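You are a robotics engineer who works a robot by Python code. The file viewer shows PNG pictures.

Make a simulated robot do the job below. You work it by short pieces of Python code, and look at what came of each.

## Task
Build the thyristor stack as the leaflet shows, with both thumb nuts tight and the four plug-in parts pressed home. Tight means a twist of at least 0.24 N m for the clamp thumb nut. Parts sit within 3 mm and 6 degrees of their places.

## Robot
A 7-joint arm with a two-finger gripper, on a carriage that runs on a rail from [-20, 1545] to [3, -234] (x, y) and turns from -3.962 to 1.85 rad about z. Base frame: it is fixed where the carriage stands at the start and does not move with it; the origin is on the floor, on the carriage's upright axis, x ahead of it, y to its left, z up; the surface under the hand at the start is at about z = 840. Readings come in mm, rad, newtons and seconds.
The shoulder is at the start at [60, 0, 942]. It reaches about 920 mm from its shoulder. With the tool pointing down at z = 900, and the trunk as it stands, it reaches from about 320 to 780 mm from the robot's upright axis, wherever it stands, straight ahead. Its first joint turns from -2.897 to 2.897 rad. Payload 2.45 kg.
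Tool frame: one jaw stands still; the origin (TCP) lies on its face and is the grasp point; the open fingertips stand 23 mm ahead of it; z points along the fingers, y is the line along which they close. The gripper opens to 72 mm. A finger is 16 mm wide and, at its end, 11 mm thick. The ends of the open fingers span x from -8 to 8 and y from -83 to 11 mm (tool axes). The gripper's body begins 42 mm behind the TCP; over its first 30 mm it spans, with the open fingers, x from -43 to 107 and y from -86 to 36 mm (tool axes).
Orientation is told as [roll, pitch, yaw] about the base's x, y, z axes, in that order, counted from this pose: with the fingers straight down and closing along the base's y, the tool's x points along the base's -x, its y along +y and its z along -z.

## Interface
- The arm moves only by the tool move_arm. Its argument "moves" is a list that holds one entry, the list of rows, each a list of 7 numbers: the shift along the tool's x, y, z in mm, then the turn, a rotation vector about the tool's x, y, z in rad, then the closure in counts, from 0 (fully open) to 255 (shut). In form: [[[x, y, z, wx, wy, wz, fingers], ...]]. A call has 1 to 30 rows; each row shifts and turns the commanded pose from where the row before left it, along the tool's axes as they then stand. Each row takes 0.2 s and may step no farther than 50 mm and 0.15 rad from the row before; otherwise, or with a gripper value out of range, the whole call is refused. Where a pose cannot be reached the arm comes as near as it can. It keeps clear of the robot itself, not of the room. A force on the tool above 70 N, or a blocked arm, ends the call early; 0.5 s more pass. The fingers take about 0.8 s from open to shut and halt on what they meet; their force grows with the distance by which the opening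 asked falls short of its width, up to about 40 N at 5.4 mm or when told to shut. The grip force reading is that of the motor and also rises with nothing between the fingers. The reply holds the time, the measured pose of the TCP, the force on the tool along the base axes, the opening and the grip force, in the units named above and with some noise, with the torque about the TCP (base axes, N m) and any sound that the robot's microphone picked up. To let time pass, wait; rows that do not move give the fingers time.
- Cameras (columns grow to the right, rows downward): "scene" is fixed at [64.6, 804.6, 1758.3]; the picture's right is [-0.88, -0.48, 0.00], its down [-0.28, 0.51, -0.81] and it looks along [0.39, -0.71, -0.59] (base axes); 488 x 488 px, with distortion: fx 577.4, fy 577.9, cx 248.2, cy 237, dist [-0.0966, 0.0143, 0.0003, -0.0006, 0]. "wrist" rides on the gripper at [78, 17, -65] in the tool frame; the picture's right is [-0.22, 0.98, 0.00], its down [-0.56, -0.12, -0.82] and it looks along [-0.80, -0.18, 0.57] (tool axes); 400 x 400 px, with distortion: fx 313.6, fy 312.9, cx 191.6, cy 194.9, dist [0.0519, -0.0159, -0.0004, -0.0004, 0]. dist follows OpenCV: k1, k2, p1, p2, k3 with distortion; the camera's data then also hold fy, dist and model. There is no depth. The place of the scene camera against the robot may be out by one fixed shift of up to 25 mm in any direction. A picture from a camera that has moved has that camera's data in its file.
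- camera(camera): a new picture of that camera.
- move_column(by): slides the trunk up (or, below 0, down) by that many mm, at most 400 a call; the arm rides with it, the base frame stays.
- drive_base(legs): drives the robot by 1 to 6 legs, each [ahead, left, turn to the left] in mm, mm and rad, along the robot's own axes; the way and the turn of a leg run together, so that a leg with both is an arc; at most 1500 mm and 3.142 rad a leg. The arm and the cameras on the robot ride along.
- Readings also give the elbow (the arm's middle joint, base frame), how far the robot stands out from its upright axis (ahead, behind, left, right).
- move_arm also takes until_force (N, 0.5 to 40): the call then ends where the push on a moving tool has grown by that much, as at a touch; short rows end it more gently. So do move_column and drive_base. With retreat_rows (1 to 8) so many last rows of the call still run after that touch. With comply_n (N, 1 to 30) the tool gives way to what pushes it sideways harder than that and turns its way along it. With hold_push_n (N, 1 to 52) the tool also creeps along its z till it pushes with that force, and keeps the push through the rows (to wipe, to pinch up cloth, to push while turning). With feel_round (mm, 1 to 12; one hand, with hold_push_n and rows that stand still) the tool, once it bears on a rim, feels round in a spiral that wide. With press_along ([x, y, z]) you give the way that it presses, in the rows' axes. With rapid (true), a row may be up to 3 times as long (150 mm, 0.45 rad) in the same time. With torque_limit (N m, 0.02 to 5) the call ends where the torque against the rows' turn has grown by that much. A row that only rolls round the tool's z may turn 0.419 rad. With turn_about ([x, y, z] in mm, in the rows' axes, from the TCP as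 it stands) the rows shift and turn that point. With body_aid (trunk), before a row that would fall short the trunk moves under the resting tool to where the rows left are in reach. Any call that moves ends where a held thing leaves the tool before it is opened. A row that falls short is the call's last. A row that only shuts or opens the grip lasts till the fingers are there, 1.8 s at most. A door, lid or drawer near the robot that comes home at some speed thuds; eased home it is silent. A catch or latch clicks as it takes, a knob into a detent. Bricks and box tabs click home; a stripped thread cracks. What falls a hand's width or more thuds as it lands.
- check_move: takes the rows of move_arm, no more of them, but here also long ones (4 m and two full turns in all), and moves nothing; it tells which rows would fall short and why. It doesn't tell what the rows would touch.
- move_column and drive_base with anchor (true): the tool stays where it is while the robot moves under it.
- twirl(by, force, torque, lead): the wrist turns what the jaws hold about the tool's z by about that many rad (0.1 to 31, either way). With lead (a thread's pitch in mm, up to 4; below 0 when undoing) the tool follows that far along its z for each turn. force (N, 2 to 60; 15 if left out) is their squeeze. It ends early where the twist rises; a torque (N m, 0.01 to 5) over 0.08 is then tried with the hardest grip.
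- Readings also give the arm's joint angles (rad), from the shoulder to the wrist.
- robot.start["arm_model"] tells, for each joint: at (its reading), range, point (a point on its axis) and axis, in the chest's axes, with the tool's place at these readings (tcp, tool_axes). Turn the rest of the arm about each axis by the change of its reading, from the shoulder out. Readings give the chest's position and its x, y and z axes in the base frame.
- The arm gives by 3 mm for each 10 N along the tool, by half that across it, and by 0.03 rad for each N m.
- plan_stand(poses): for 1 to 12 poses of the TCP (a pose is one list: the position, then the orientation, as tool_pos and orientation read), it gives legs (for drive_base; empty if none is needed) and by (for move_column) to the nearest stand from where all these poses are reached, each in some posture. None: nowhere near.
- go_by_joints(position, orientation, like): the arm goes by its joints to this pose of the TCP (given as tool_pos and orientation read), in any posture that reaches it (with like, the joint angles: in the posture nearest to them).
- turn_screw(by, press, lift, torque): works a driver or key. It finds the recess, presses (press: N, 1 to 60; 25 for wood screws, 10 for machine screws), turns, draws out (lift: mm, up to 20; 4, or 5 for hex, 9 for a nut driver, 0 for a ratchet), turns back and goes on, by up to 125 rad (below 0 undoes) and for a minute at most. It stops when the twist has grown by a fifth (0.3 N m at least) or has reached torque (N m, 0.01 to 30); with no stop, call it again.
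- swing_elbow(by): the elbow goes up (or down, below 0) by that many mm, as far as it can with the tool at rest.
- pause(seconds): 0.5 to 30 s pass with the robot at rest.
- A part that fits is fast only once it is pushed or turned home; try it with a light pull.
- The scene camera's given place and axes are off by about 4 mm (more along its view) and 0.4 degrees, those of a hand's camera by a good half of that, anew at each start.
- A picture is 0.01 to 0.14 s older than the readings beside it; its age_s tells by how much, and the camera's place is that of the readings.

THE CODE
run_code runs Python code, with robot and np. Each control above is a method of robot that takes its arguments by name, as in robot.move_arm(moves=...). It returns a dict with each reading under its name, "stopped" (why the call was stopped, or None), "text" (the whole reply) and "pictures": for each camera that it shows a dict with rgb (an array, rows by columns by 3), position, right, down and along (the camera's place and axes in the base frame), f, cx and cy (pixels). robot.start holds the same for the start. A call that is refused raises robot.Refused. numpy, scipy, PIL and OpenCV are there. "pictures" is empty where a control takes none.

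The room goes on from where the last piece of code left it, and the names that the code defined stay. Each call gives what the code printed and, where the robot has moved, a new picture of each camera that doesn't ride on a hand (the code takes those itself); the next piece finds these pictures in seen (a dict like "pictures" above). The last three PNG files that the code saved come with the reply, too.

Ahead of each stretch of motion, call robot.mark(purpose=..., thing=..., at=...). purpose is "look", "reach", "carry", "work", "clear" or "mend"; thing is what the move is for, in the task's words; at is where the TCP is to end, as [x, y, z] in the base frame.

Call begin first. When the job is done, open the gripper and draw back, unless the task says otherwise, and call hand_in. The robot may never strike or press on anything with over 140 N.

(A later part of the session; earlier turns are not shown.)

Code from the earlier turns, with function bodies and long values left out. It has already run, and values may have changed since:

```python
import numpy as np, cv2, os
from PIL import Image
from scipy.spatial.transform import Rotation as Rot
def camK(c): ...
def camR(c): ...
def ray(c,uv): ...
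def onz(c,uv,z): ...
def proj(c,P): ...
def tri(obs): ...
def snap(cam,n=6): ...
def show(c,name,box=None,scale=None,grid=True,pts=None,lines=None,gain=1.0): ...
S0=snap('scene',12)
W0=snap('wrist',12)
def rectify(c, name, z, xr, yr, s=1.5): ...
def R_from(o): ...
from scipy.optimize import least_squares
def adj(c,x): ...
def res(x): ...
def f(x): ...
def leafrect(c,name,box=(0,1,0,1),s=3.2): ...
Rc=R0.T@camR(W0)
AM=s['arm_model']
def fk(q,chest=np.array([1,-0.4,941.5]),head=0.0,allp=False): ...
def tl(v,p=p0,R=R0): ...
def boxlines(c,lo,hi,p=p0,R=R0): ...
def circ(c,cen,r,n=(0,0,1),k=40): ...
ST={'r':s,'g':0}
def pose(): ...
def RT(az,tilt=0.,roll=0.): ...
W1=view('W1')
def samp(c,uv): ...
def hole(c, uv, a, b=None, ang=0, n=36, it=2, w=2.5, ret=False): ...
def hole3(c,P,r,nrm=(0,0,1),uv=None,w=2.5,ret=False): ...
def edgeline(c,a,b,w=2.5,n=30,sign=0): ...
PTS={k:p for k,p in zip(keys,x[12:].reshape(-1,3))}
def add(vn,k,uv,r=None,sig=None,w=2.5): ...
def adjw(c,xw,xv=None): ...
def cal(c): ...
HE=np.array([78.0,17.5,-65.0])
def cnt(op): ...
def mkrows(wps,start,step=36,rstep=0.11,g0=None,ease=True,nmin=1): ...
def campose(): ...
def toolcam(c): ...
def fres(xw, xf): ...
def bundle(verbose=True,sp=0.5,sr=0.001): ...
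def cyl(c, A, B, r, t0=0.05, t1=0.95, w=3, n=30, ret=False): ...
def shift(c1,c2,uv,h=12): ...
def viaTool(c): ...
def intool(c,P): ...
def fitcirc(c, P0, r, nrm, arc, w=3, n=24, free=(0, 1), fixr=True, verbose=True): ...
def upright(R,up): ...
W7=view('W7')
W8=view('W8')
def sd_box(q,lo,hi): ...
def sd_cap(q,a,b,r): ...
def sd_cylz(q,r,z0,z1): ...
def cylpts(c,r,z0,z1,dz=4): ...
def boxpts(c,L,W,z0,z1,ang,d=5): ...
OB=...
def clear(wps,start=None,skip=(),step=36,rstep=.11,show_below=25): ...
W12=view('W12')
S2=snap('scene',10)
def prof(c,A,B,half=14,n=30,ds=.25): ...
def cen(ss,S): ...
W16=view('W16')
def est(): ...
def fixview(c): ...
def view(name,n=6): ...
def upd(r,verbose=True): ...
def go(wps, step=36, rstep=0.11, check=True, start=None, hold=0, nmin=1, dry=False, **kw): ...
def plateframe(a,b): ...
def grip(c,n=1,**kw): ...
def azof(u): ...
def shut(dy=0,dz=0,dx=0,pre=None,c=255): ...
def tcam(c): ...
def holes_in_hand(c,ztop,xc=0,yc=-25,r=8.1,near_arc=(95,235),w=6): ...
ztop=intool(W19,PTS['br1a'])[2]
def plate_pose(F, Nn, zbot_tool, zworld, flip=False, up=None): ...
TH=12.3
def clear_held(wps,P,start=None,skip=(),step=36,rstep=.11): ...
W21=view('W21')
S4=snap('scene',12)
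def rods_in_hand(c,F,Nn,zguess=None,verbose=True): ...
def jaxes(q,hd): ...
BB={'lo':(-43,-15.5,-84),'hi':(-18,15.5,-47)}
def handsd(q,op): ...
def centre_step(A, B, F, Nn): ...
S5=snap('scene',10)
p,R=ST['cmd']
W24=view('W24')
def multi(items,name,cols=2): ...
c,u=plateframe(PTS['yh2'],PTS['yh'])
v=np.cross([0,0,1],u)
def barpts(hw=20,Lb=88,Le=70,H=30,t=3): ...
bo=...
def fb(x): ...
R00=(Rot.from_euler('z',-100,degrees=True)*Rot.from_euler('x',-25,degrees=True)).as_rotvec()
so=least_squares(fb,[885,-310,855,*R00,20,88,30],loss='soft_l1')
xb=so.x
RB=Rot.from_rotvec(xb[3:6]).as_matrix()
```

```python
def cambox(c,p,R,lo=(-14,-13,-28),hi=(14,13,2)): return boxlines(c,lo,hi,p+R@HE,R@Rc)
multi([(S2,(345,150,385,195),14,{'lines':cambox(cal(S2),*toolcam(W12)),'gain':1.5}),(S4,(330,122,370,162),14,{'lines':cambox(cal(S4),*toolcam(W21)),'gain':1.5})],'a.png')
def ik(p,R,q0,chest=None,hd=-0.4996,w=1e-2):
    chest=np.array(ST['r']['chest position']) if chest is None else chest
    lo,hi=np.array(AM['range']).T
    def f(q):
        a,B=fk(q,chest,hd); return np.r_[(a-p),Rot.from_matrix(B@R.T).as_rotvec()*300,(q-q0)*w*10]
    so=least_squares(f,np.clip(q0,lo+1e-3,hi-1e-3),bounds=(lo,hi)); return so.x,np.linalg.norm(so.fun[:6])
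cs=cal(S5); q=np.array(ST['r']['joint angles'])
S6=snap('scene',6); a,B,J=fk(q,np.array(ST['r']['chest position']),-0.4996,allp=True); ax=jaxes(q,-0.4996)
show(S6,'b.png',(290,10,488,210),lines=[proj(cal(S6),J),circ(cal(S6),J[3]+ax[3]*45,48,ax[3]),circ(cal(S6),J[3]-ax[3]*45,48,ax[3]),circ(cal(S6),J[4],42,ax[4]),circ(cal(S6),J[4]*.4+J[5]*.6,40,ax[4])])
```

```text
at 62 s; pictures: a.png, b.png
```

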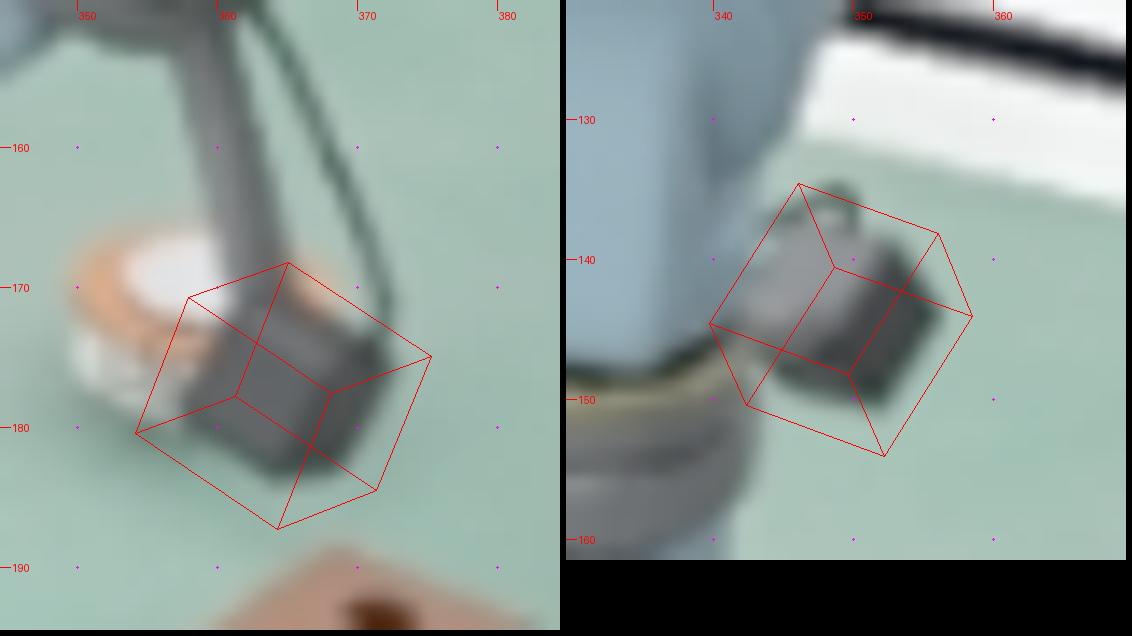

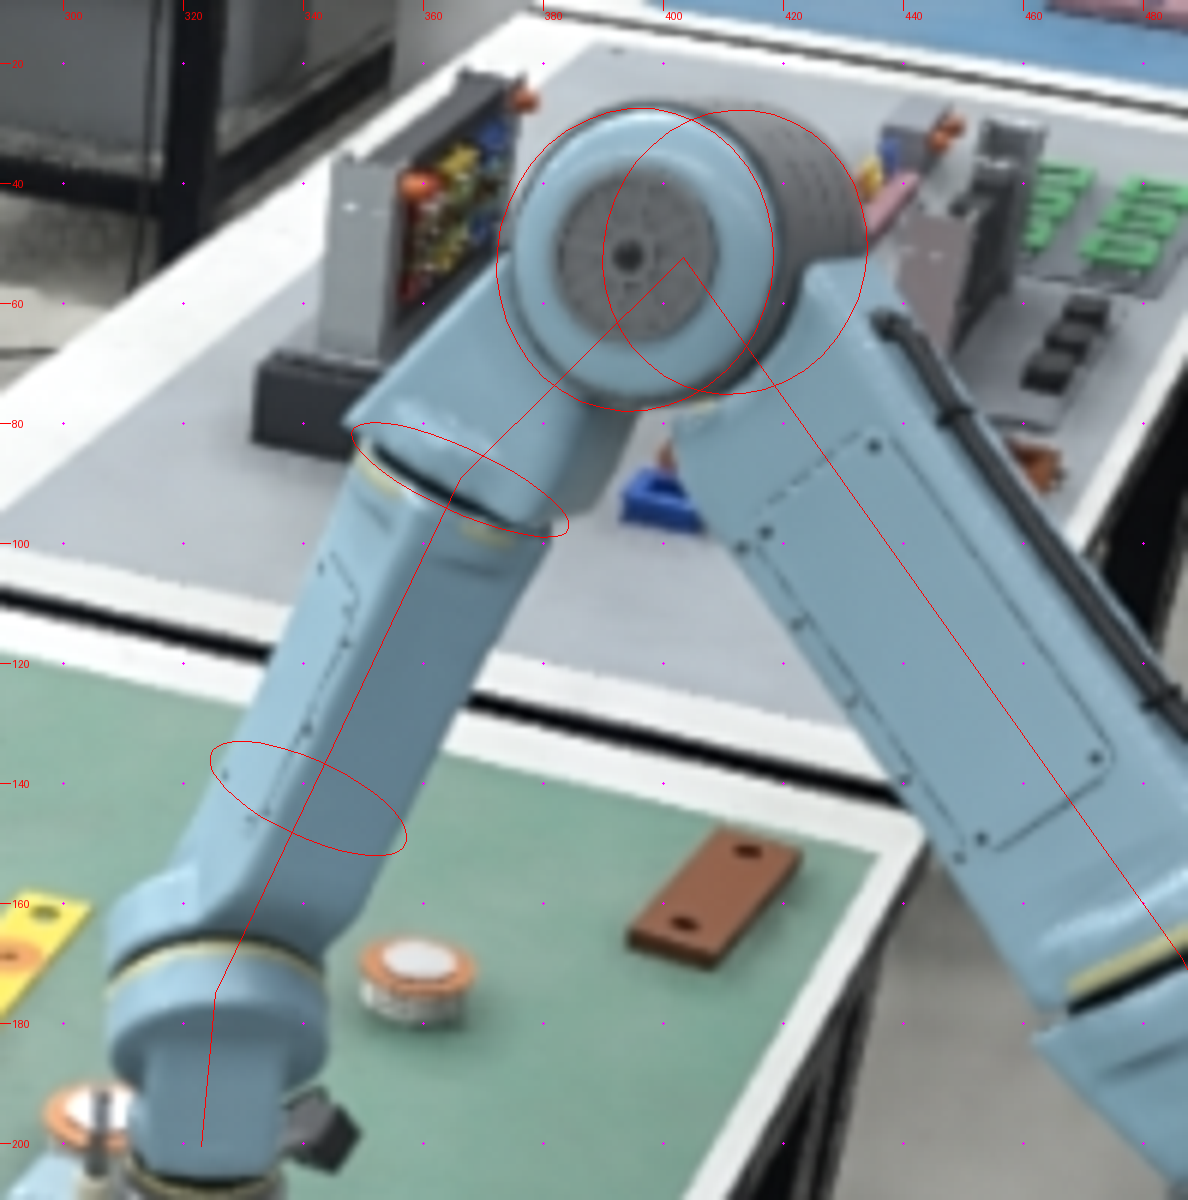

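```python
def handsd(q,op):
    qc=(q-HE)@Rc
    return {'fix':np.minimum(sd_box(q,(-8,0,0),(8,11,23)),sd_box(q,(-8,0,-42),(8,14,0))),'mov':np.minimum(sd_box(q,(-8,-op-11,0),(8,-op,23)),sd_box(q,(-8,-op-14,-42),(8,-op,0))),
     'body':sd_box(q,(-19,-82,-73),(19,28,-42)),'flange':sd_cylz(q,35,-150,-72),'wrist':sd_cap(q,(0,0,-178),(0,0,-190),47),
     'box':sd_box(q,BB['lo'],BB['hi']),'brk':sd_cap(q,(30,7,-85),(85,19,-77),8),'cam':sd_box(qc,(-12,-12,-26),(12,12,0))}
def armclear(q,verbose=True):
    a,B,J=fk(np.array(q),np.array(ST['r']['chest position']),HD,allp=True); ax=jaxes(q,HD)
    P=np.vstack([OB['rodL'],OB['rodR'],OB['leaf']])
    d={'upper':sd_cap(P,J[1],J[3],52).min(),'hub':sd_cap(P,J[3]-ax[3]*35,J[3]+ax[3]*35,50).min(),'root':sd_cap(P,J[3],J[4],48).min(),'fore':sd_cap(P,J[4],J[5],40).min()}
    if verbose: print('   arm clear',{k:round(v) for k,v in d.items()},'elbow',J[3].round())
    return min(d.values())
HD=-0.4996
def simarm(wps,start=None,step=36,rstep=.11):
    start=start or ST['cmd']; rows,poses=mkrows(wps,start,step,rstep); q=np.array(ST['r']['joint angles']); m=1e9
    for p,R in poses:
        q,e=ik(p,R,q,hd=HD); m=min(m,armclear(q,False))
    print('   sim q',q.round(2),'err',round(e,2),'min arm clear',round(m)); armclear(q)
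def tf(P,o,R): return o+P@R.T
barP=np.vstack([boxpts((10,0),160,40,0,3,0,3),boxpts((88.3,0),3,40,0,24.6,0,3)])
OB['blue']=tf(barP,xb[:3],RB); OB['nut2']=cylpts((863,-339),16,841,862)
OB['stack']=boxpts((503.3,-308.8),140,50,860,872.3,90.7)
c,u=plateframe(PTS['r1'],PTS['r2']); Rr=Rot.from_euler('z',azof(u),degrees=True).as_matrix()
OB['red']=tf(barP,c-[0,0,3],Rr); OB.pop('redtab'); print(c,azof(u))
c,u=plateframe(PTS['yh2'],PTS['yh']); OB['yellow']=tf(barP,c-[0,0,3],Rot.from_euler('z',azof(u),degrees=True).as_matrix()); OB.pop('yeltab')
azb=azof(-RB[:,0])-90; print(azb)
Rg=RT(azb,37); Rg=Rot.from_rotvec(np.cross(Rg[:,1],-RB[:,0])).as_matrix()@Rg
tipc=xb[:3]+RB@[86.6,4,13.5]
pg=tipc-Rg[:,2]*23+Rg[:,1]*4
p,R=ST['cmd']
wps=[(p+R[:,1]*2+[0,0,10],R,cnt(58)),(p+R[:,1]*2+[0,0,110],R,cnt(58)),(p+R[:,1]*2+[0,0,200],R,cnt(50)),((640,-360,1125),RT(35,15),cnt(25)),((770,-385,1020),RT(-10,34),cnt(20)),(pg+[-25,10,40],Rg,cnt(20))]
g=ST['g'];ST['g']=cnt(58); clear(wps+[(pg,Rg)],start=(p,R),rstep=.135); simarm(wps+[(pg,Rg)],rstep=.135); go(wps+[(pg,Rg)],dry=True,rstep=.135); ST['g']=g
print(pg)
```

```text
[ 733.079 -339.565  860.471] -125.59509395453976
-18.901504961866024
  clearances [((0.0, 0.25), ('stack', 'fix')), ((3.3, 26), ('blue', 'fix')), ((3.7, 0.25), ('rodL', 'box')), ((7.6, 0.5), ('stack', 'mov')), ((9.8, 26), ('red', 'cam')), ((10.6, 0.25), ('rodL', 'wrist')), ((10.8, 25), ('blue', 'mov')), ((11.3, 0.25), ('base', 'fix'))] rows 26
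   sim q [-0.41  1.39 -0.14  0.67 -0.15  0.52  0.14] err 0.0 min arm clear 27
   arm clear {'upper': 59, 'hub': 49, 'root': 52, 'fore': 71} elbow [ 460. -300. 1141.]
26 every row is in reach
[ 864.138 -384.538  879.172]
at 62 s; pictures: scene
```

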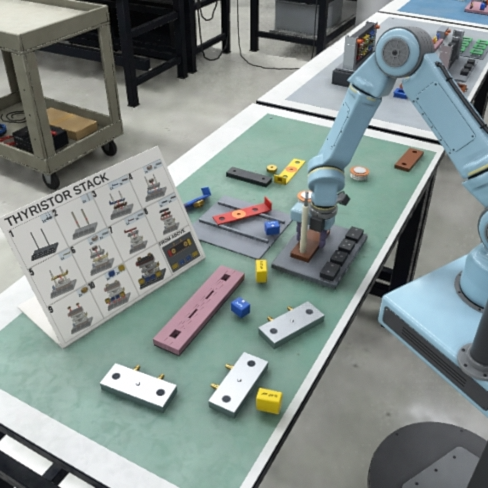

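```python
robot.mark(purpose='clear',thing='lower brown insulating block',at=list(wps[2][0]))
grip(cnt(58))
robot.mark(purpose='reach',thing='blue bus bar',at=list(pg))
go(wps,rstep=.135)
armclear(ST['r']['joint angles']); print(ST['r']['elbow'])
W25=view('W25'); c=cal(W25)
def barlines(c,o,R,hw=20,Lb=89.6,Le=70,H=24.6,t=3): return boxlines(c,(-Le,-hw,0),(Lb,hw,t),o,R)+boxlines(c,(Lb-t,-hw,0),(Lb,hw,H),o,R)
show(W25,'a.png',(100,0,400,200),lines=barlines(c,xb[:3],RB),gain=1.3)
```

```text
t 62.7 pos [478.8, -307.7, 888.9] F [0.13, 0.21, -0.01] T [-0.02, -0.02, -0.01] open 57.9 gf 0.1 q [-0.13  0.79  0.32  2.12 -0.83  0.39 -1.12] 
t 68.0 pos [839.2, -374.9, 918.8] F [0.5, -0.7, 0.4] T [-0.02, 0.02, -0.04] open 20.3 gf 0.1 q [-0.43  1.22 -0.13  0.94 -0.16  0.4   0.21] 
   rows 24 est [ 839.4 -375.3  918.7] err [ 0.3 -0.7 -0.4] [ 1.9 -3.3 -1.8] est-cmd [ 0.3 -0.7 -0.4]
   arm clear {'upper': 124, 'hub': 118, 'root': 105, 'fore': 110} elbow [ 449. -290. 1210.]
[447.9, -288.8, 1208.5]
at 68 s; pictures: scene, a.png
```

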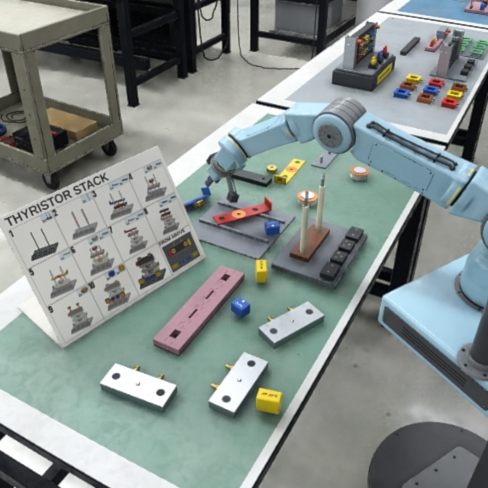

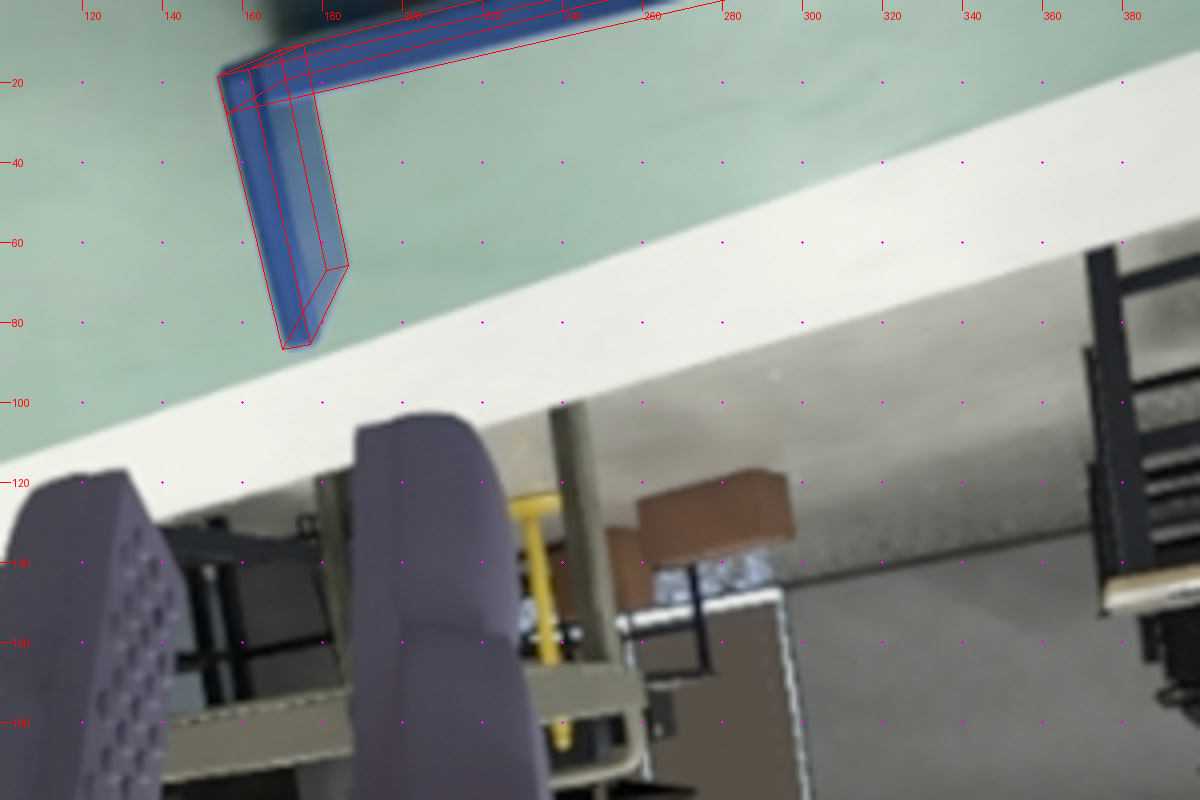

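```python
pg2=pg-Rg[:,1]*1.5
r=go([(pg2,Rg,cnt(16))],step=10,until_force=5)
armclear(ST['r']['joint angles'])
W26=view('W26'); 
if not r['stopped']:
    shut(dy=-2.2,pre=cnt(8))
    W27=view('W27')
    p,R=ST['cmd']
    robot.mark(purpose='carry',thing='blue bus bar (set down within upright reach)',at=[490,-630,880])
    go([(p+[-2,0,18],R),(p+[-12,0,45],R)],step=15)
    W28=view('W28')
    multi([(W26,(100,40,400,220),3,{'gain':1.3}),(W28,(100,0,400,220),3,{'gain':1.3})],'a.png',1)
```

```text
t 70.3 pos [863.5, -387.1, 880.9] F [-0.9, 1.0, 0.8] T [-0.04, -0.02, -0.01] open 15.8 gf 0.0 q [-0.4   1.39 -0.12  0.67 -0.18  0.52  0.16] 
   rows 6 est [ 863.5 -386.4  880.2] err [-0.1 -0.5  1. ] [ 0.9 -1.  -2.5] est-cmd [-0.1 -0.5  1. ]
   arm clear {'upper': 61, 'hub': 50, 'root': 53, 'fore': 70} elbow [ 459. -302. 1142.]
t 71.0 pos [863.1, -388.9, 879.9] F [0.6, 0.5, 1.0] T [-0.11, 0.04, -0.02] open 4.2 gf 38.5 q [-0.4   1.39 -0.12  0.67 -0.18  0.52  0.16] 
t 72.5 pos [850.7, -387.9, 923.3] F [0.3, -0.5, -3.2] T [-0.12, 0.06, 0.01] open 4.2 gf 38.2 q [-0.41  1.26 -0.12  0.83 -0.17  0.48  0.16] 
   rows 5 est [ 851.  -387.3  923.7] err [ 0.1  0.7 -0.4] [-1.9  1.3 -2.9] est-cmd [ 0.1  0.7 -0.4]
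at 72 s; pictures: scene, a.png
```

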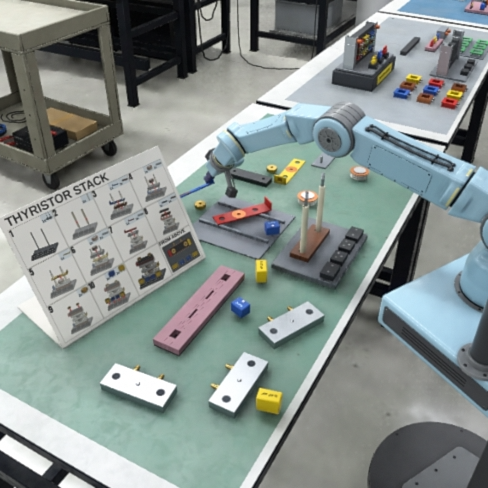

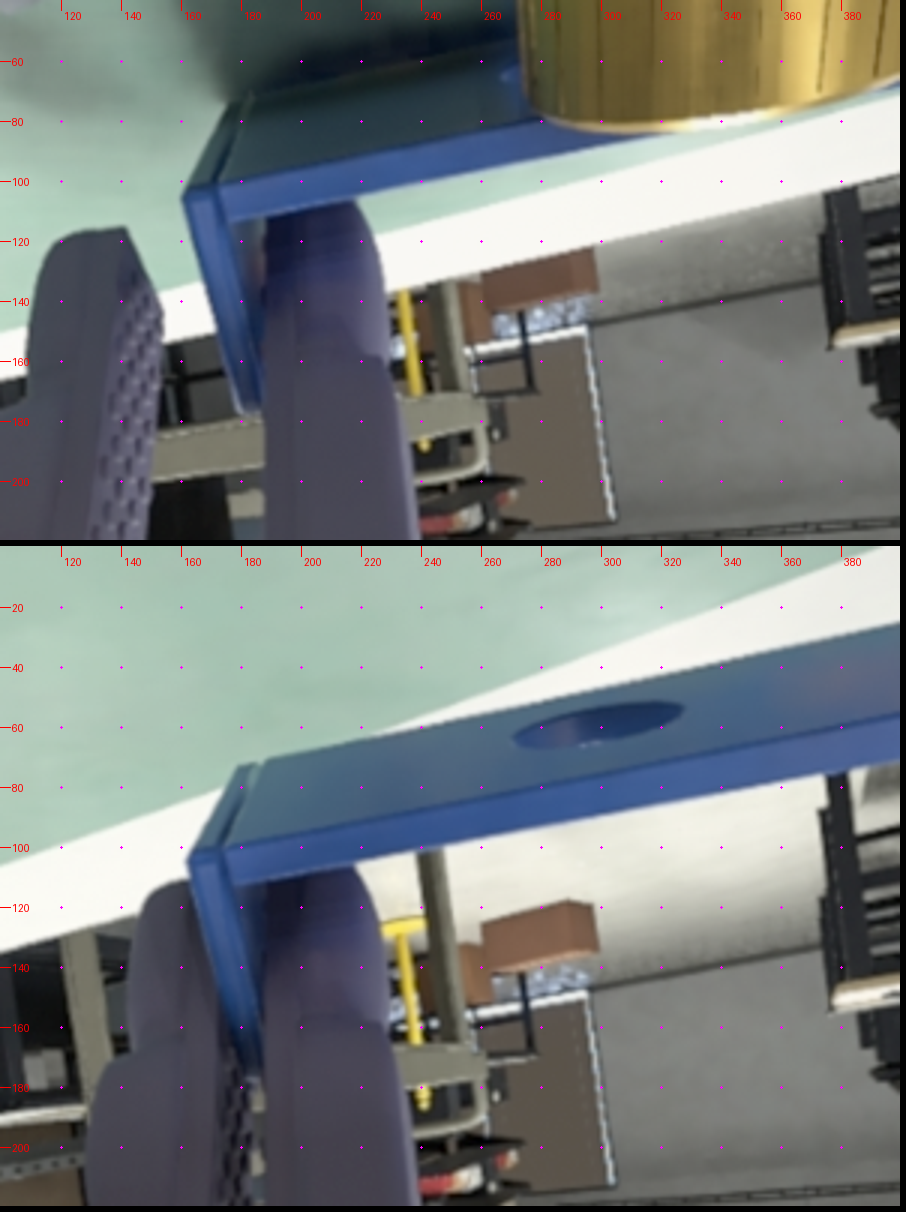

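```python
p27,R27=toolcam(W27); HELD=(OB.pop('blue')-p27)@R27
oB=(xb[:3]-p27)@R27; RBt=R27.T@RB
Rs=RT(0,44); Rs=Rot.from_rotvec([-(Rs@RBt)[2,0]*-1,0,0]).as_matrix()@Rs; print((Rs@RBt).round(3))
ps=np.array([478,-628,0.]); ps[2]=841-(HELD@Rs.T)[:,2].min(); print(ps)
wps=[((770,-500,985),RT(-14,39)),((600,-622,965),RT(-4,43)),(ps+[8,0,40],Rs),(ps+[0,0,10],Rs)]
clear(wps); clear_held(wps,HELD); simarm(wps)
go(wps)
p,R=ST['cmd']
r=go([(p+[0,0,-18],R)],step=4,until_force=3)
W29=view('W29'); show(W29,'a.png',(100,0,400,220),scale=3)
```

```text
[[ 0.002  0.92   0.392]
 [-1.     0.001  0.001]
 [ 0.    -0.392  0.92 ]]
[ 478.    -628.     877.001]
  clearances [] rows 16
  held clearances {'nut2': (28.6, 0.3)} rows 16
   sim q [ 0.9   1.09  0.7   1.93 -0.49 -0.17 -0.56] err 0.0 min arm clear 108
   arm clear {'upper': 378, 'hub': 430, 'root': 379, 'fore': 262} elbow [ 143. -621. 1269.]
t 76.2 pos [478.7, -626.6, 887.0] F [1.2, -0.4, -2.9] T [-0.14, 0.02, -0.01] open 4.2 gf 37.7 q [ 0.9   1.09  0.71  1.94 -0.46 -0.18 -0.59] 
   rows 16 est [ 478.6 -626.5  886.9] err [ 0.6  1.5 -0.1] [ 3.6 -1.1 -1.1] est-cmd [ 0.6  1.5 -0.1]
t 77.7 pos [477.0, -627.9, 877.7] F [-0.5, -0.5, -2.1] T [-0.15, 0.04, -0.01] open 4.2 gf 37.8 q [ 0.9   1.11  0.7   1.92 -0.47 -0.18 -0.59] STOP stopped in row 5: the force on the tool changed by as much as was asked; the commanded pose now lies on the row's line, as far along as the tool got
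   rows 6 est [ 477.6 -628.2  877.6] err [-0.4 -0.2  8.6] [ 2.4 -0.3 -0.3] est-cmd [-0.4 -0.2  0. ]
at 78 s; pictures: scene, a.png
```

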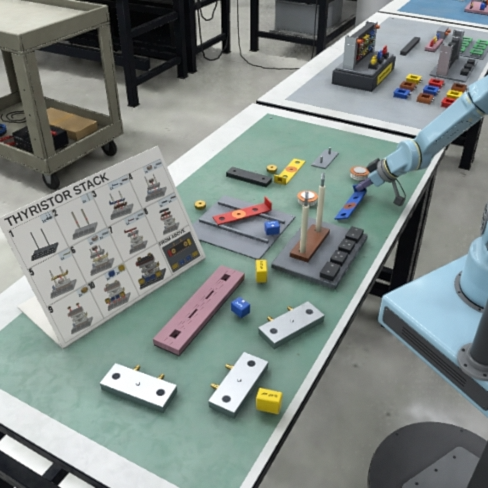

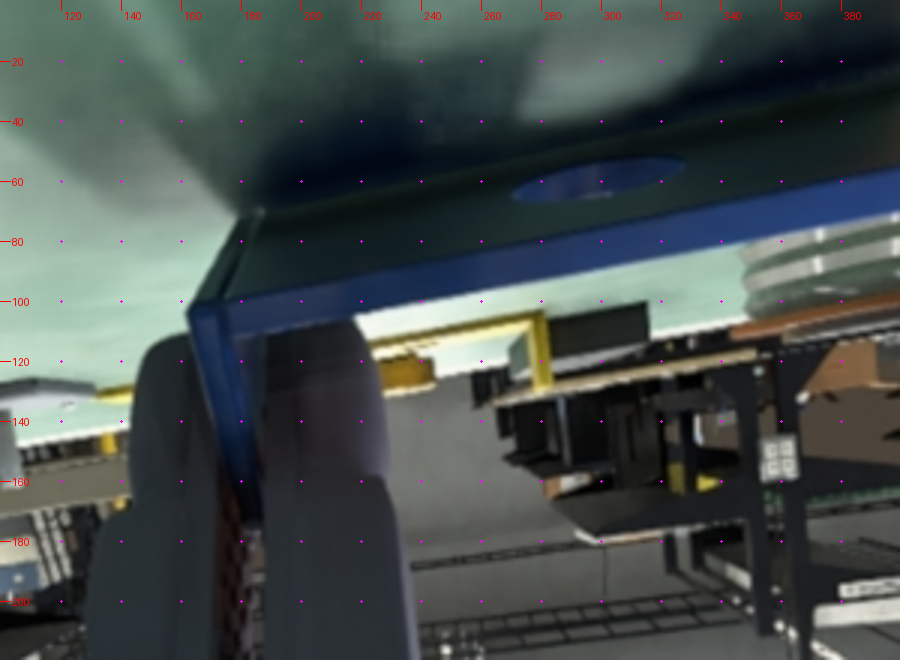

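```python
p,R=ST['cmd']
robot.mark(purpose='clear',thing='blue bus bar',at=list(p+[-15,2,30]))
upd(robot.move_arm(moves=[[[0,0,0,0,0,0,cnt(5)],[0,1.0,0,0,0,0,cnt(9)],[0,0.5,0,0,0,0,cnt(14)],[0,0,0,0,0,0,cnt(18)]]])); ST['g']=cnt(18); ST['cmd']=(p+R[:,1]*1.5,R)
W30=view('W30')
cb=p+R@oB; cb[0]-=2; print(cb)
OB['blue']=tf(barP,np.r_[cb[:2],841],Rot.from_euler('z',-90,degrees=True).as_matrix())
Rg=RT(-90); ph=np.r_[cb[:2],900]+Rg[:,1]*25+Rg[:,0]*5
wps=[(p+[-12,3,32],RT(-5,38),cnt(25)),((490,-575,925),RT(-50,12),cnt(45)),(ph,Rg,cnt(54))]
clear(wps,start=ST['cmd'],rstep=.135); simarm(wps,rstep=.135)
robot.mark(purpose='reach',thing='blue bus bar',at=list(ph-[0,0,36]))
go(wps,rstep=.135)
W31=view('W31'); show(W31,'a.png',lines=barlines(cal(W31),np.r_[cb[:2],841],Rot.from_euler('z',-90,degrees=True).as_matrix(),t=4))
```

```text
t 79.3 pos [477.6, -625.7, 878.3] F [-0.3, -0.2, -1.0] T [0.02, 0.03, 0.0] open 17.5 gf 0.1 q [ 0.89  1.11  0.69  1.93 -0.46 -0.2  -0.59] 
[ 482.215 -540.972  849.48 ]
  clearances [((1.3, 0.25), ('blue', 'fix')), ((14.5, 0.25), ('blue', 'mov'))] rows 15
   sim q [-0.16  0.89 -0.31  1.75  0.27  0.67  0.48] err 0.0 min arm clear 132
   arm clear {'upper': 259, 'hub': 254, 'root': 197, 'fore': 132} elbow [ 370. -382. 1335.]
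t 82.9 pos [507.3, -534.7, 899.4] F [0.0, 0.4, -0.1] T [-0.06, 0.01, -0.02] open 56.1 gf 0.1 q [-0.18  0.89 -0.34  1.75  0.33  0.67  0.44] 
   rows 15 est [ 507.2 -534.3  900.2] err [-0.1  1.7  0.2] [-0.8 -4.2 -3.3] est-cmd [-0.1  1.7  0.2]
at 83 s; pictures: scene, a.png
```

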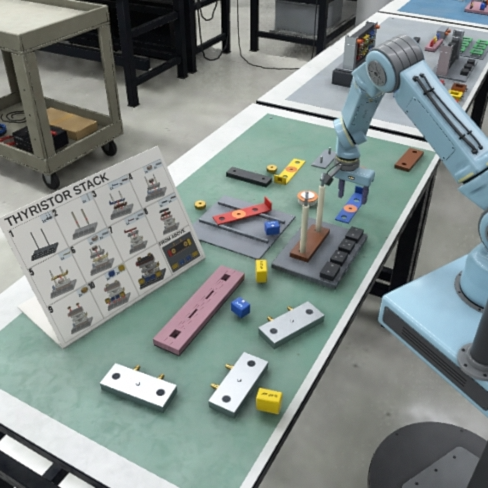

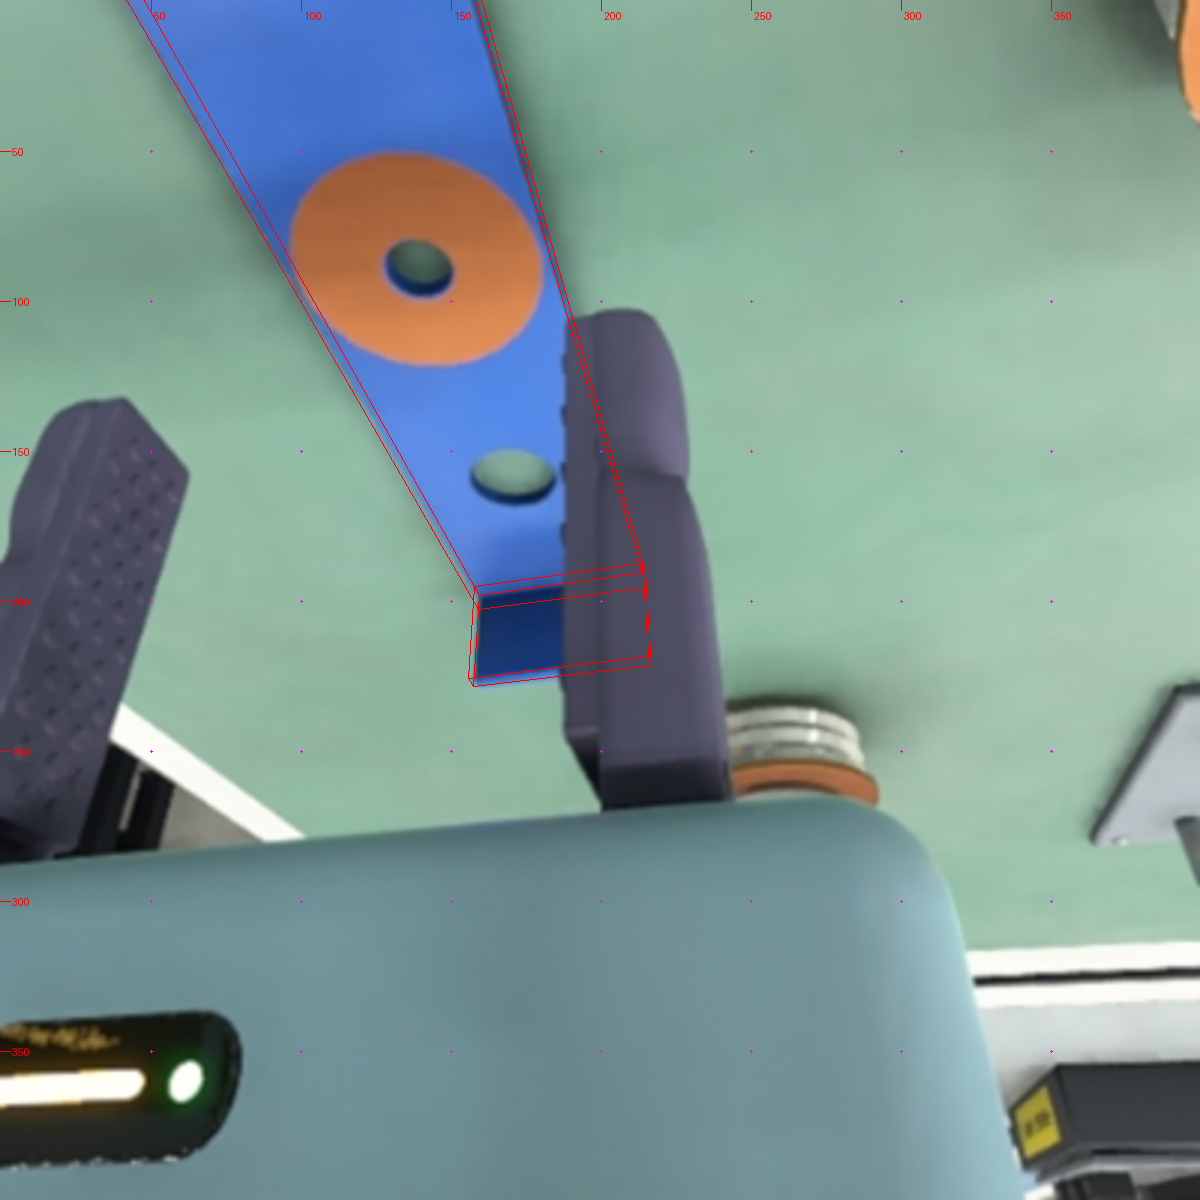

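```python
c=cal(W31)
Pc,_=fitcirc(c,onz(c,(139.4,89.3),844.6),5,(0,0,1),(0,350),fixr=False)
Pf,_=fitcirc(c,onz(c,(170.7,159),844.6),8.2,(0,0,1),(0,350),fixr=False)
Pd,_=fitcirc(c,Pc,18,(0,0,1),(0,350),fixr=False,w=5)
u=(Pf-Pd); print(np.linalg.norm(u),azof(u)); u/=np.linalg.norm(u)
Rg=RT(azof(u)); pg=np.r_[Pd[:2],841+23]+Rg[:,1]*22.2+Rg[:,0]*5
go([(pg+[0,0,7],Rg,cnt(52))],start='est',step=18)
p,R=ST['cmd']
r=go([(p+[0,0,-11],R)],step=2.5,until_force=2.5)
W32=view('W32'); print('tip z',est()[0][2]-23, intool(W32,Pd))
show(W32,'a.png',(0,0,260,280),scale=3)
```

```text
circle [ 482.2  -538.43  844.6 ] r 5.07 res 0.07
   circle [ 482.75 -588.08  844.6 ] r 8.35 res 0.1
   circle [ 482.02 -538.81  844.6 ] r 18.89 res 0.1
49.277330970254454 -89.14256231699751
t 83.9 pos [503.2, -535.2, 869.9] F [1.5, 0.0, -0.1] T [-0.01, 0.02, 0.0] open 52.4 gf 0.1 q [-0.16  0.94 -0.31  1.76  0.36  0.6   0.42] 
   rows 3 est [ 503.2 -535.8  870.3] err [-0.9 -2.3 -0.7] [-1.6 -2.5 -1.1] est-cmd [-0.8 -0.6 -0.5]
t 85.6 pos [503.9, -533.9, 863.5] F [-0.5, -0.2, -0.2] T [0.02, 0.04, -0.02] open 52.4 gf 0.0 q [-0.15  0.96 -0.3   1.75  0.37  0.59  0.42] STOP stopped in row 6: the force on the tool changed by as much as was asked; the commanded pose now lies on the row's line, as far along as the tool got
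   rows 6 est [ 504.1 -534.4  863.1] err [0.1 0.8 3.2] [-2.3 -7.3 -3.4] est-cmd [0.1 0.8 0. ]
tip z 840.0545010793394 [ -4.095 -22.235  18.379]
at 86 s; pictures: scene, a.png
```

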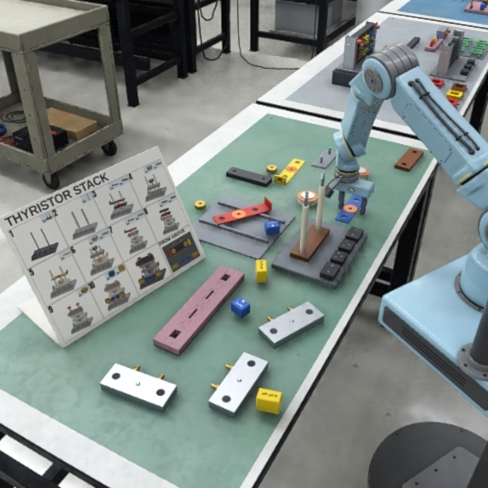

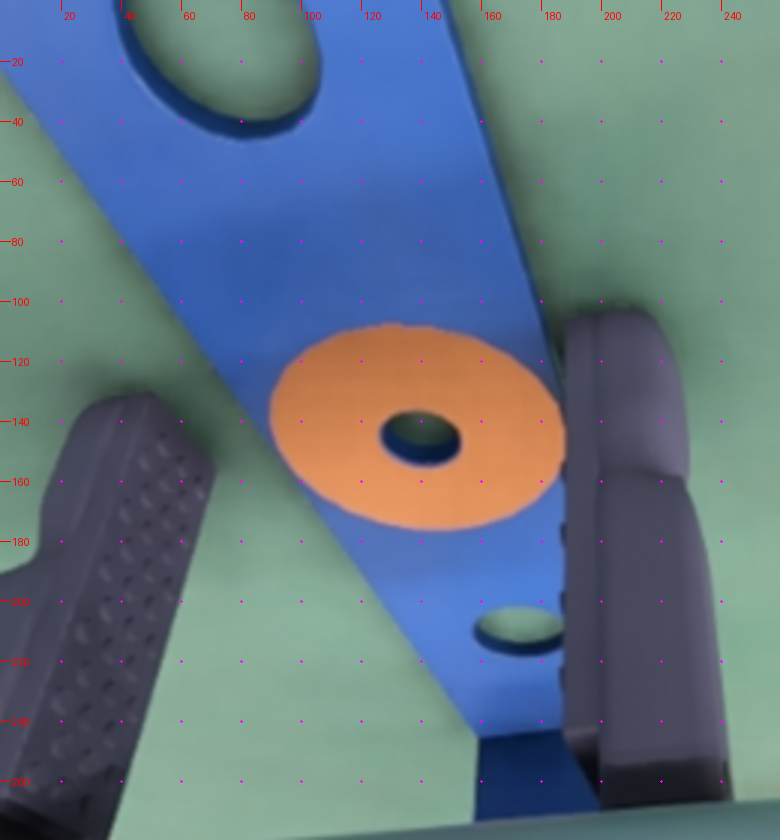

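```python
shut(dy=-1.6,dz=-0.2,pre=cnt(46))
W33=view('W33')
p,R=ST['cmd']
robot.mark(purpose='carry',thing='blue bus bar',at=[483,-314,895])
go([(p+[0,0,40],R)],step=20)
W34=view('W34')
def holes_in_hand(c,ztop,xc=0,yc=-25,r=8.25,near_arc=(100,250),far_arc=(0,350),w=6):
    t=tcam(c)
    F,pf=fitcirc(t,(xc-50,yc,ztop),r,(0,0,-1),far_arc,w=w,verbose=False)
    Nn,pn=fitcirc(t,(xc+50,yc,ztop),r,(0,0,-1),near_arc,w=w*2,verbose=False)
    print('   F',F.round(2),'N',Nn.round(2),'spacing',np.linalg.norm(F-Nn).round(2))
    return F,Nn,np.vstack([pf,pn])
for cc in (W33,W34):
    F,Nn,pts=holes_in_hand(cc,19,-5,-20,far_arc=[(-130,50),(130,230)])
    Pc,_=fitcirc(tcam(cc),(-5,-20,19),5,(0,0,-1),(0,350),w=5,fixr=False)
show(W34,'a.png',(0,0,260,280),pts=pts,scale=4)
```

```text
t 86.2 pos [502.4, -534.6, 864.2] F [0.2, -1.3, -0.3] T [0.04, -0.09, -0.01] open 39.8 gf 40.0 q [-0.16  0.96 -0.31  1.75  0.36  0.6   0.42] 
t 87.2 pos [503.9, -534.0, 903.9] F [0.5, 0.0, -2.6] T [0.05, -0.06, -0.02] open 39.8 gf 40.4 q [-0.18  0.88 -0.34  1.76  0.31  0.68  0.42] 
   rows 3 est [ 503.8 -534.1  904.5] err [1.4 1.1 1.2] [-0.2 -0.6 -1.4] est-cmd [1.4 1.1 1.2]
   F [-51.87 -20.6   19.  ] N [ 45.91 -19.23  19.  ] spacing 97.79
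   circle [ -3.49 -19.68  19.  ] r 5.1 res 0.1
   F [-51.87 -20.47  19.  ] N [ 47.39 -17.5   19.  ] spacing 99.3
   circle [ -3.47 -19.6   19.  ] r 5.17 res 0.18
at 87 s; pictures: scene, a.png
```

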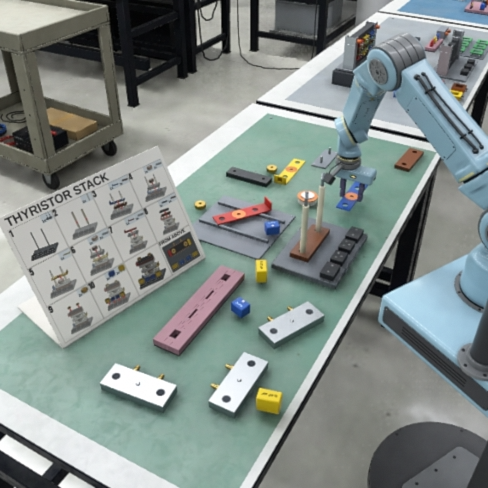

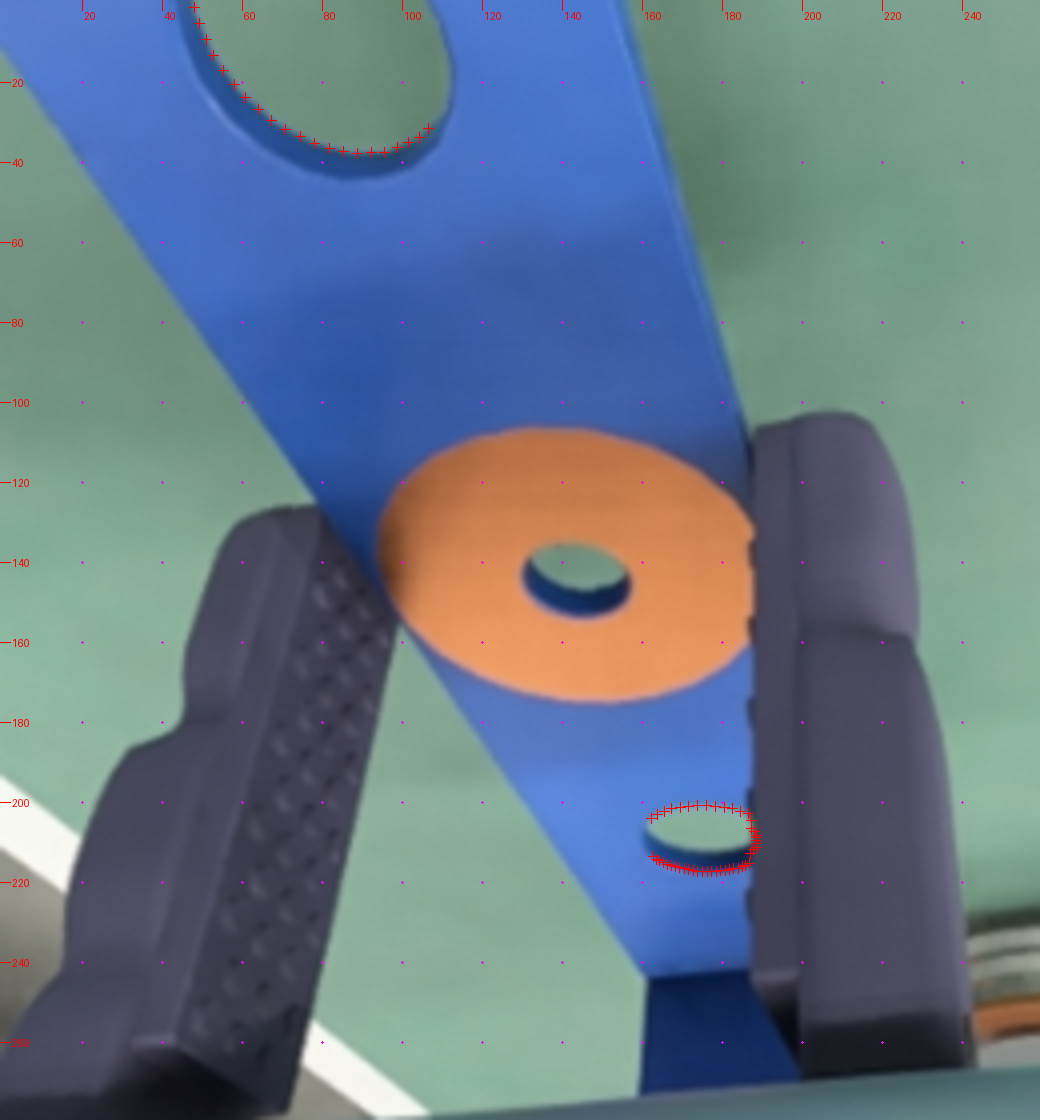

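```python
def bar_in_hand(c,ztop,xc,yc=-20,th=4):
    t=tcam(c)
    F,pf=fitcirc(t,(xc-50,yc,ztop),8.3,(0,0,-1),[(-45,45),(130,230),(45,130)] if FARSIDE>0 else [(-45,45),(130,230),(-130,-45)],w=3,verbose=False)
    Nb,pn=fitcirc(t,(xc+50,yc,ztop+th),8.3,(0,0,-1),(120,240),w=6,verbose=False)
    C,pc=fitcirc(t,(xc,yc,ztop),5.05,(0,0,-1),(0,350),w=4,verbose=False)
    uF,uN,uC=proj(t,F),proj(t,Nb),proj(t,C)
    def mod(x):
        e=np.array([1,x[3],x[4]]);e/=np.linalg.norm(e); return x[:3]-50*e,x[:3]+50*e,x[:3],e
    def f(x):
        a,b,m,e=mod(x); return np.r_[(proj(t,a)-uF)/.3,(proj(t,b+[0,0,th])-uN)/1.0,(proj(t,m)-uC)/.3,(x[2]-ztop)/.7,x[4]/.02,(x[1]-yc)/.4,x[3]/.01]
    so=least_squares(f,[xc,yc,ztop,0,0]); a,b,m,e=mod(so.x)
    print('   F',a.round(2),'N',b.round(2),'res',so.fun.round(1))
    return a,b,np.vstack([pf,pn,pc])
for FARSIDE in (1,-1):
    F,Nn,pts=bar_in_hand(W34,19,-3.5); 
    show(W34,'a.png' if FARSIDE>0 else 'b.png',(140,190,200,230),pts=pts,scale=8)
```

```text
F [-54.32 -20.23  20.44] N [ 45.67 -19.65  19.22] res [-0.   0.  -0.4 -0.4  0.2  0.3  1.2 -0.6  0.2  0.6]
   F [-54.06 -21.49  20.53] N [ 45.89 -18.75  18.63] res [ 2.  -0.3  1.8 -0.9 -2.2  0.8  0.8 -1.  -0.3  2.7]
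at 87 s; pictures: a.png, b.png
```

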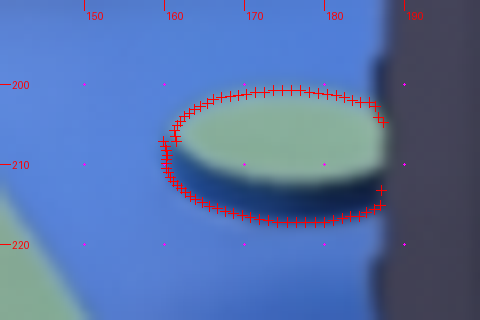

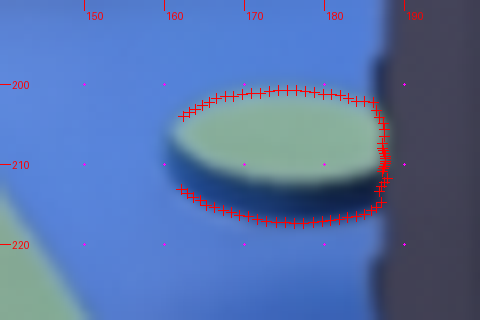

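```python
FARSIDE=1; F,Nn,pts=bar_in_hand(W34,19,-3.5)
del OB['blue']
RL=np.array([502.9,-258.5,1044.]); RR_=np.array([504.2,-358.4,1044.])
def level(F,Nn,k=0.5):
    F=F.copy();Nn=Nn.copy(); m=(F[2]+Nn[2])/2; F[2]=m+(F[2]-m)*k; Nn[2]=m+(Nn[2]-m)*k; return F,Nn
zb=(F[2]+Nn[2])/2+4
ph,Rh=plate_pose(*level(F,Nn),zb,1051); print(ph,azof(-Rh[:,0]))
HELD=(barP*[-1,1,-1])+[(F[0]+Nn[0])/2,-20,zb]
p,R=ST['cmd']
wps=[((495,-530,990),RT(-55)),((485,-480,1090),RT(10)),(ph+[0,-45,38],RT(70)),(ph+[0,-3,16],Rh),(ph,Rh)]
clear_held(wps,HELD,rstep=.135); simarm(wps,rstep=.135); clear(wps+[(ph-[0,0,178],Rh)],rstep=.135)
go(wps,rstep=.135)
def thread1(drop=38):
    p,R=ST['cmd']
    r=go([(p+[0,0,-drop],R)],step=8,until_force=5); return r
r=thread1()
W35=view('W35'); A,B,pts=rods_in_hand(W35,F,Nn); show(W35,'a.png',(0,0,260,280),pts=pts,scale=4)
```

```text
F [-54.32 -20.23  20.44] N [ 45.67 -19.65  19.22] res [-0.   0.  -0.4 -0.4  0.2  0.3  1.2 -0.6  0.2  0.6]
[ 483.7   -313.27  1074.801] 91.07824195706287
  held clearances {'rodL': (10.3, 25), 'rodR': (9.8, 25)} rows 25
   sim q [-0.06  0.4   0.39  2.02 -0.44  0.88 -1.75] err 0.0 min arm clear 137
   arm clear {'upper': 373, 'hub': 446, 'root': 361, 'fore': 177} elbow [ 234. -326. 1467.]
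  clearances [((1.5, 30), ('stack', 'fix')), ((1.5, 30), ('stack', 'mov')), ((4.5, 27.75), ('rodL', 'box')), ((6.6, 30), ('rodR', 'flange')), ((7.3, 30), ('rodR', 'wrist')), ((13.2, 28.75), ('rodR', 'brk')), ((14.8, 30), ('base', 'fix')), ((14.8, 30), ('base', 'mov'))] rows 30
t 92.7 pos [482.1, -311.7, 1074.0] F [-0.2, 0.4, -1.8] T [-0.04, 0.03, -0.01] open 39.8 gf 40.1 q [-0.05  0.4   0.41  2.03 -0.46  0.88 -1.72] 
   rows 25 est [ 483.1 -311.7 1074.4] err [-0.6  1.6 -0.4] [-5.9 -1.6  0.4] est-cmd [-0.6  1.6 -0.4]
t 94.6 pos [483.3, -313.2, 1036.3] F [0.5, -1.0, -2.4] T [-0.1, 0.06, -0.03] open 39.8 gf 39.7 q [-0.08  0.47  0.38  2.06 -0.47  0.76 -1.65] 
   rows 6 est [ 483.1 -312.2 1037.3] err [-0.6  1.   0.5] [-4.5  0.5  0.5] est-cmd [-0.6  1.   0.5]
   circle [-53.86 -21.24  -6.65] r 3.1 res 0.1
   circle [ 46.17 -20.21  -6.84] r 2.94 res 0.1
   dz [-0.02] rods [-53.81 -21.22  -6.67] [ 46.19 -20.19  -6.86] minus holes: far [ 0.51 -1.  ] near [ 0.51 -0.55]
at 95 s; pictures: scene, a.png
```

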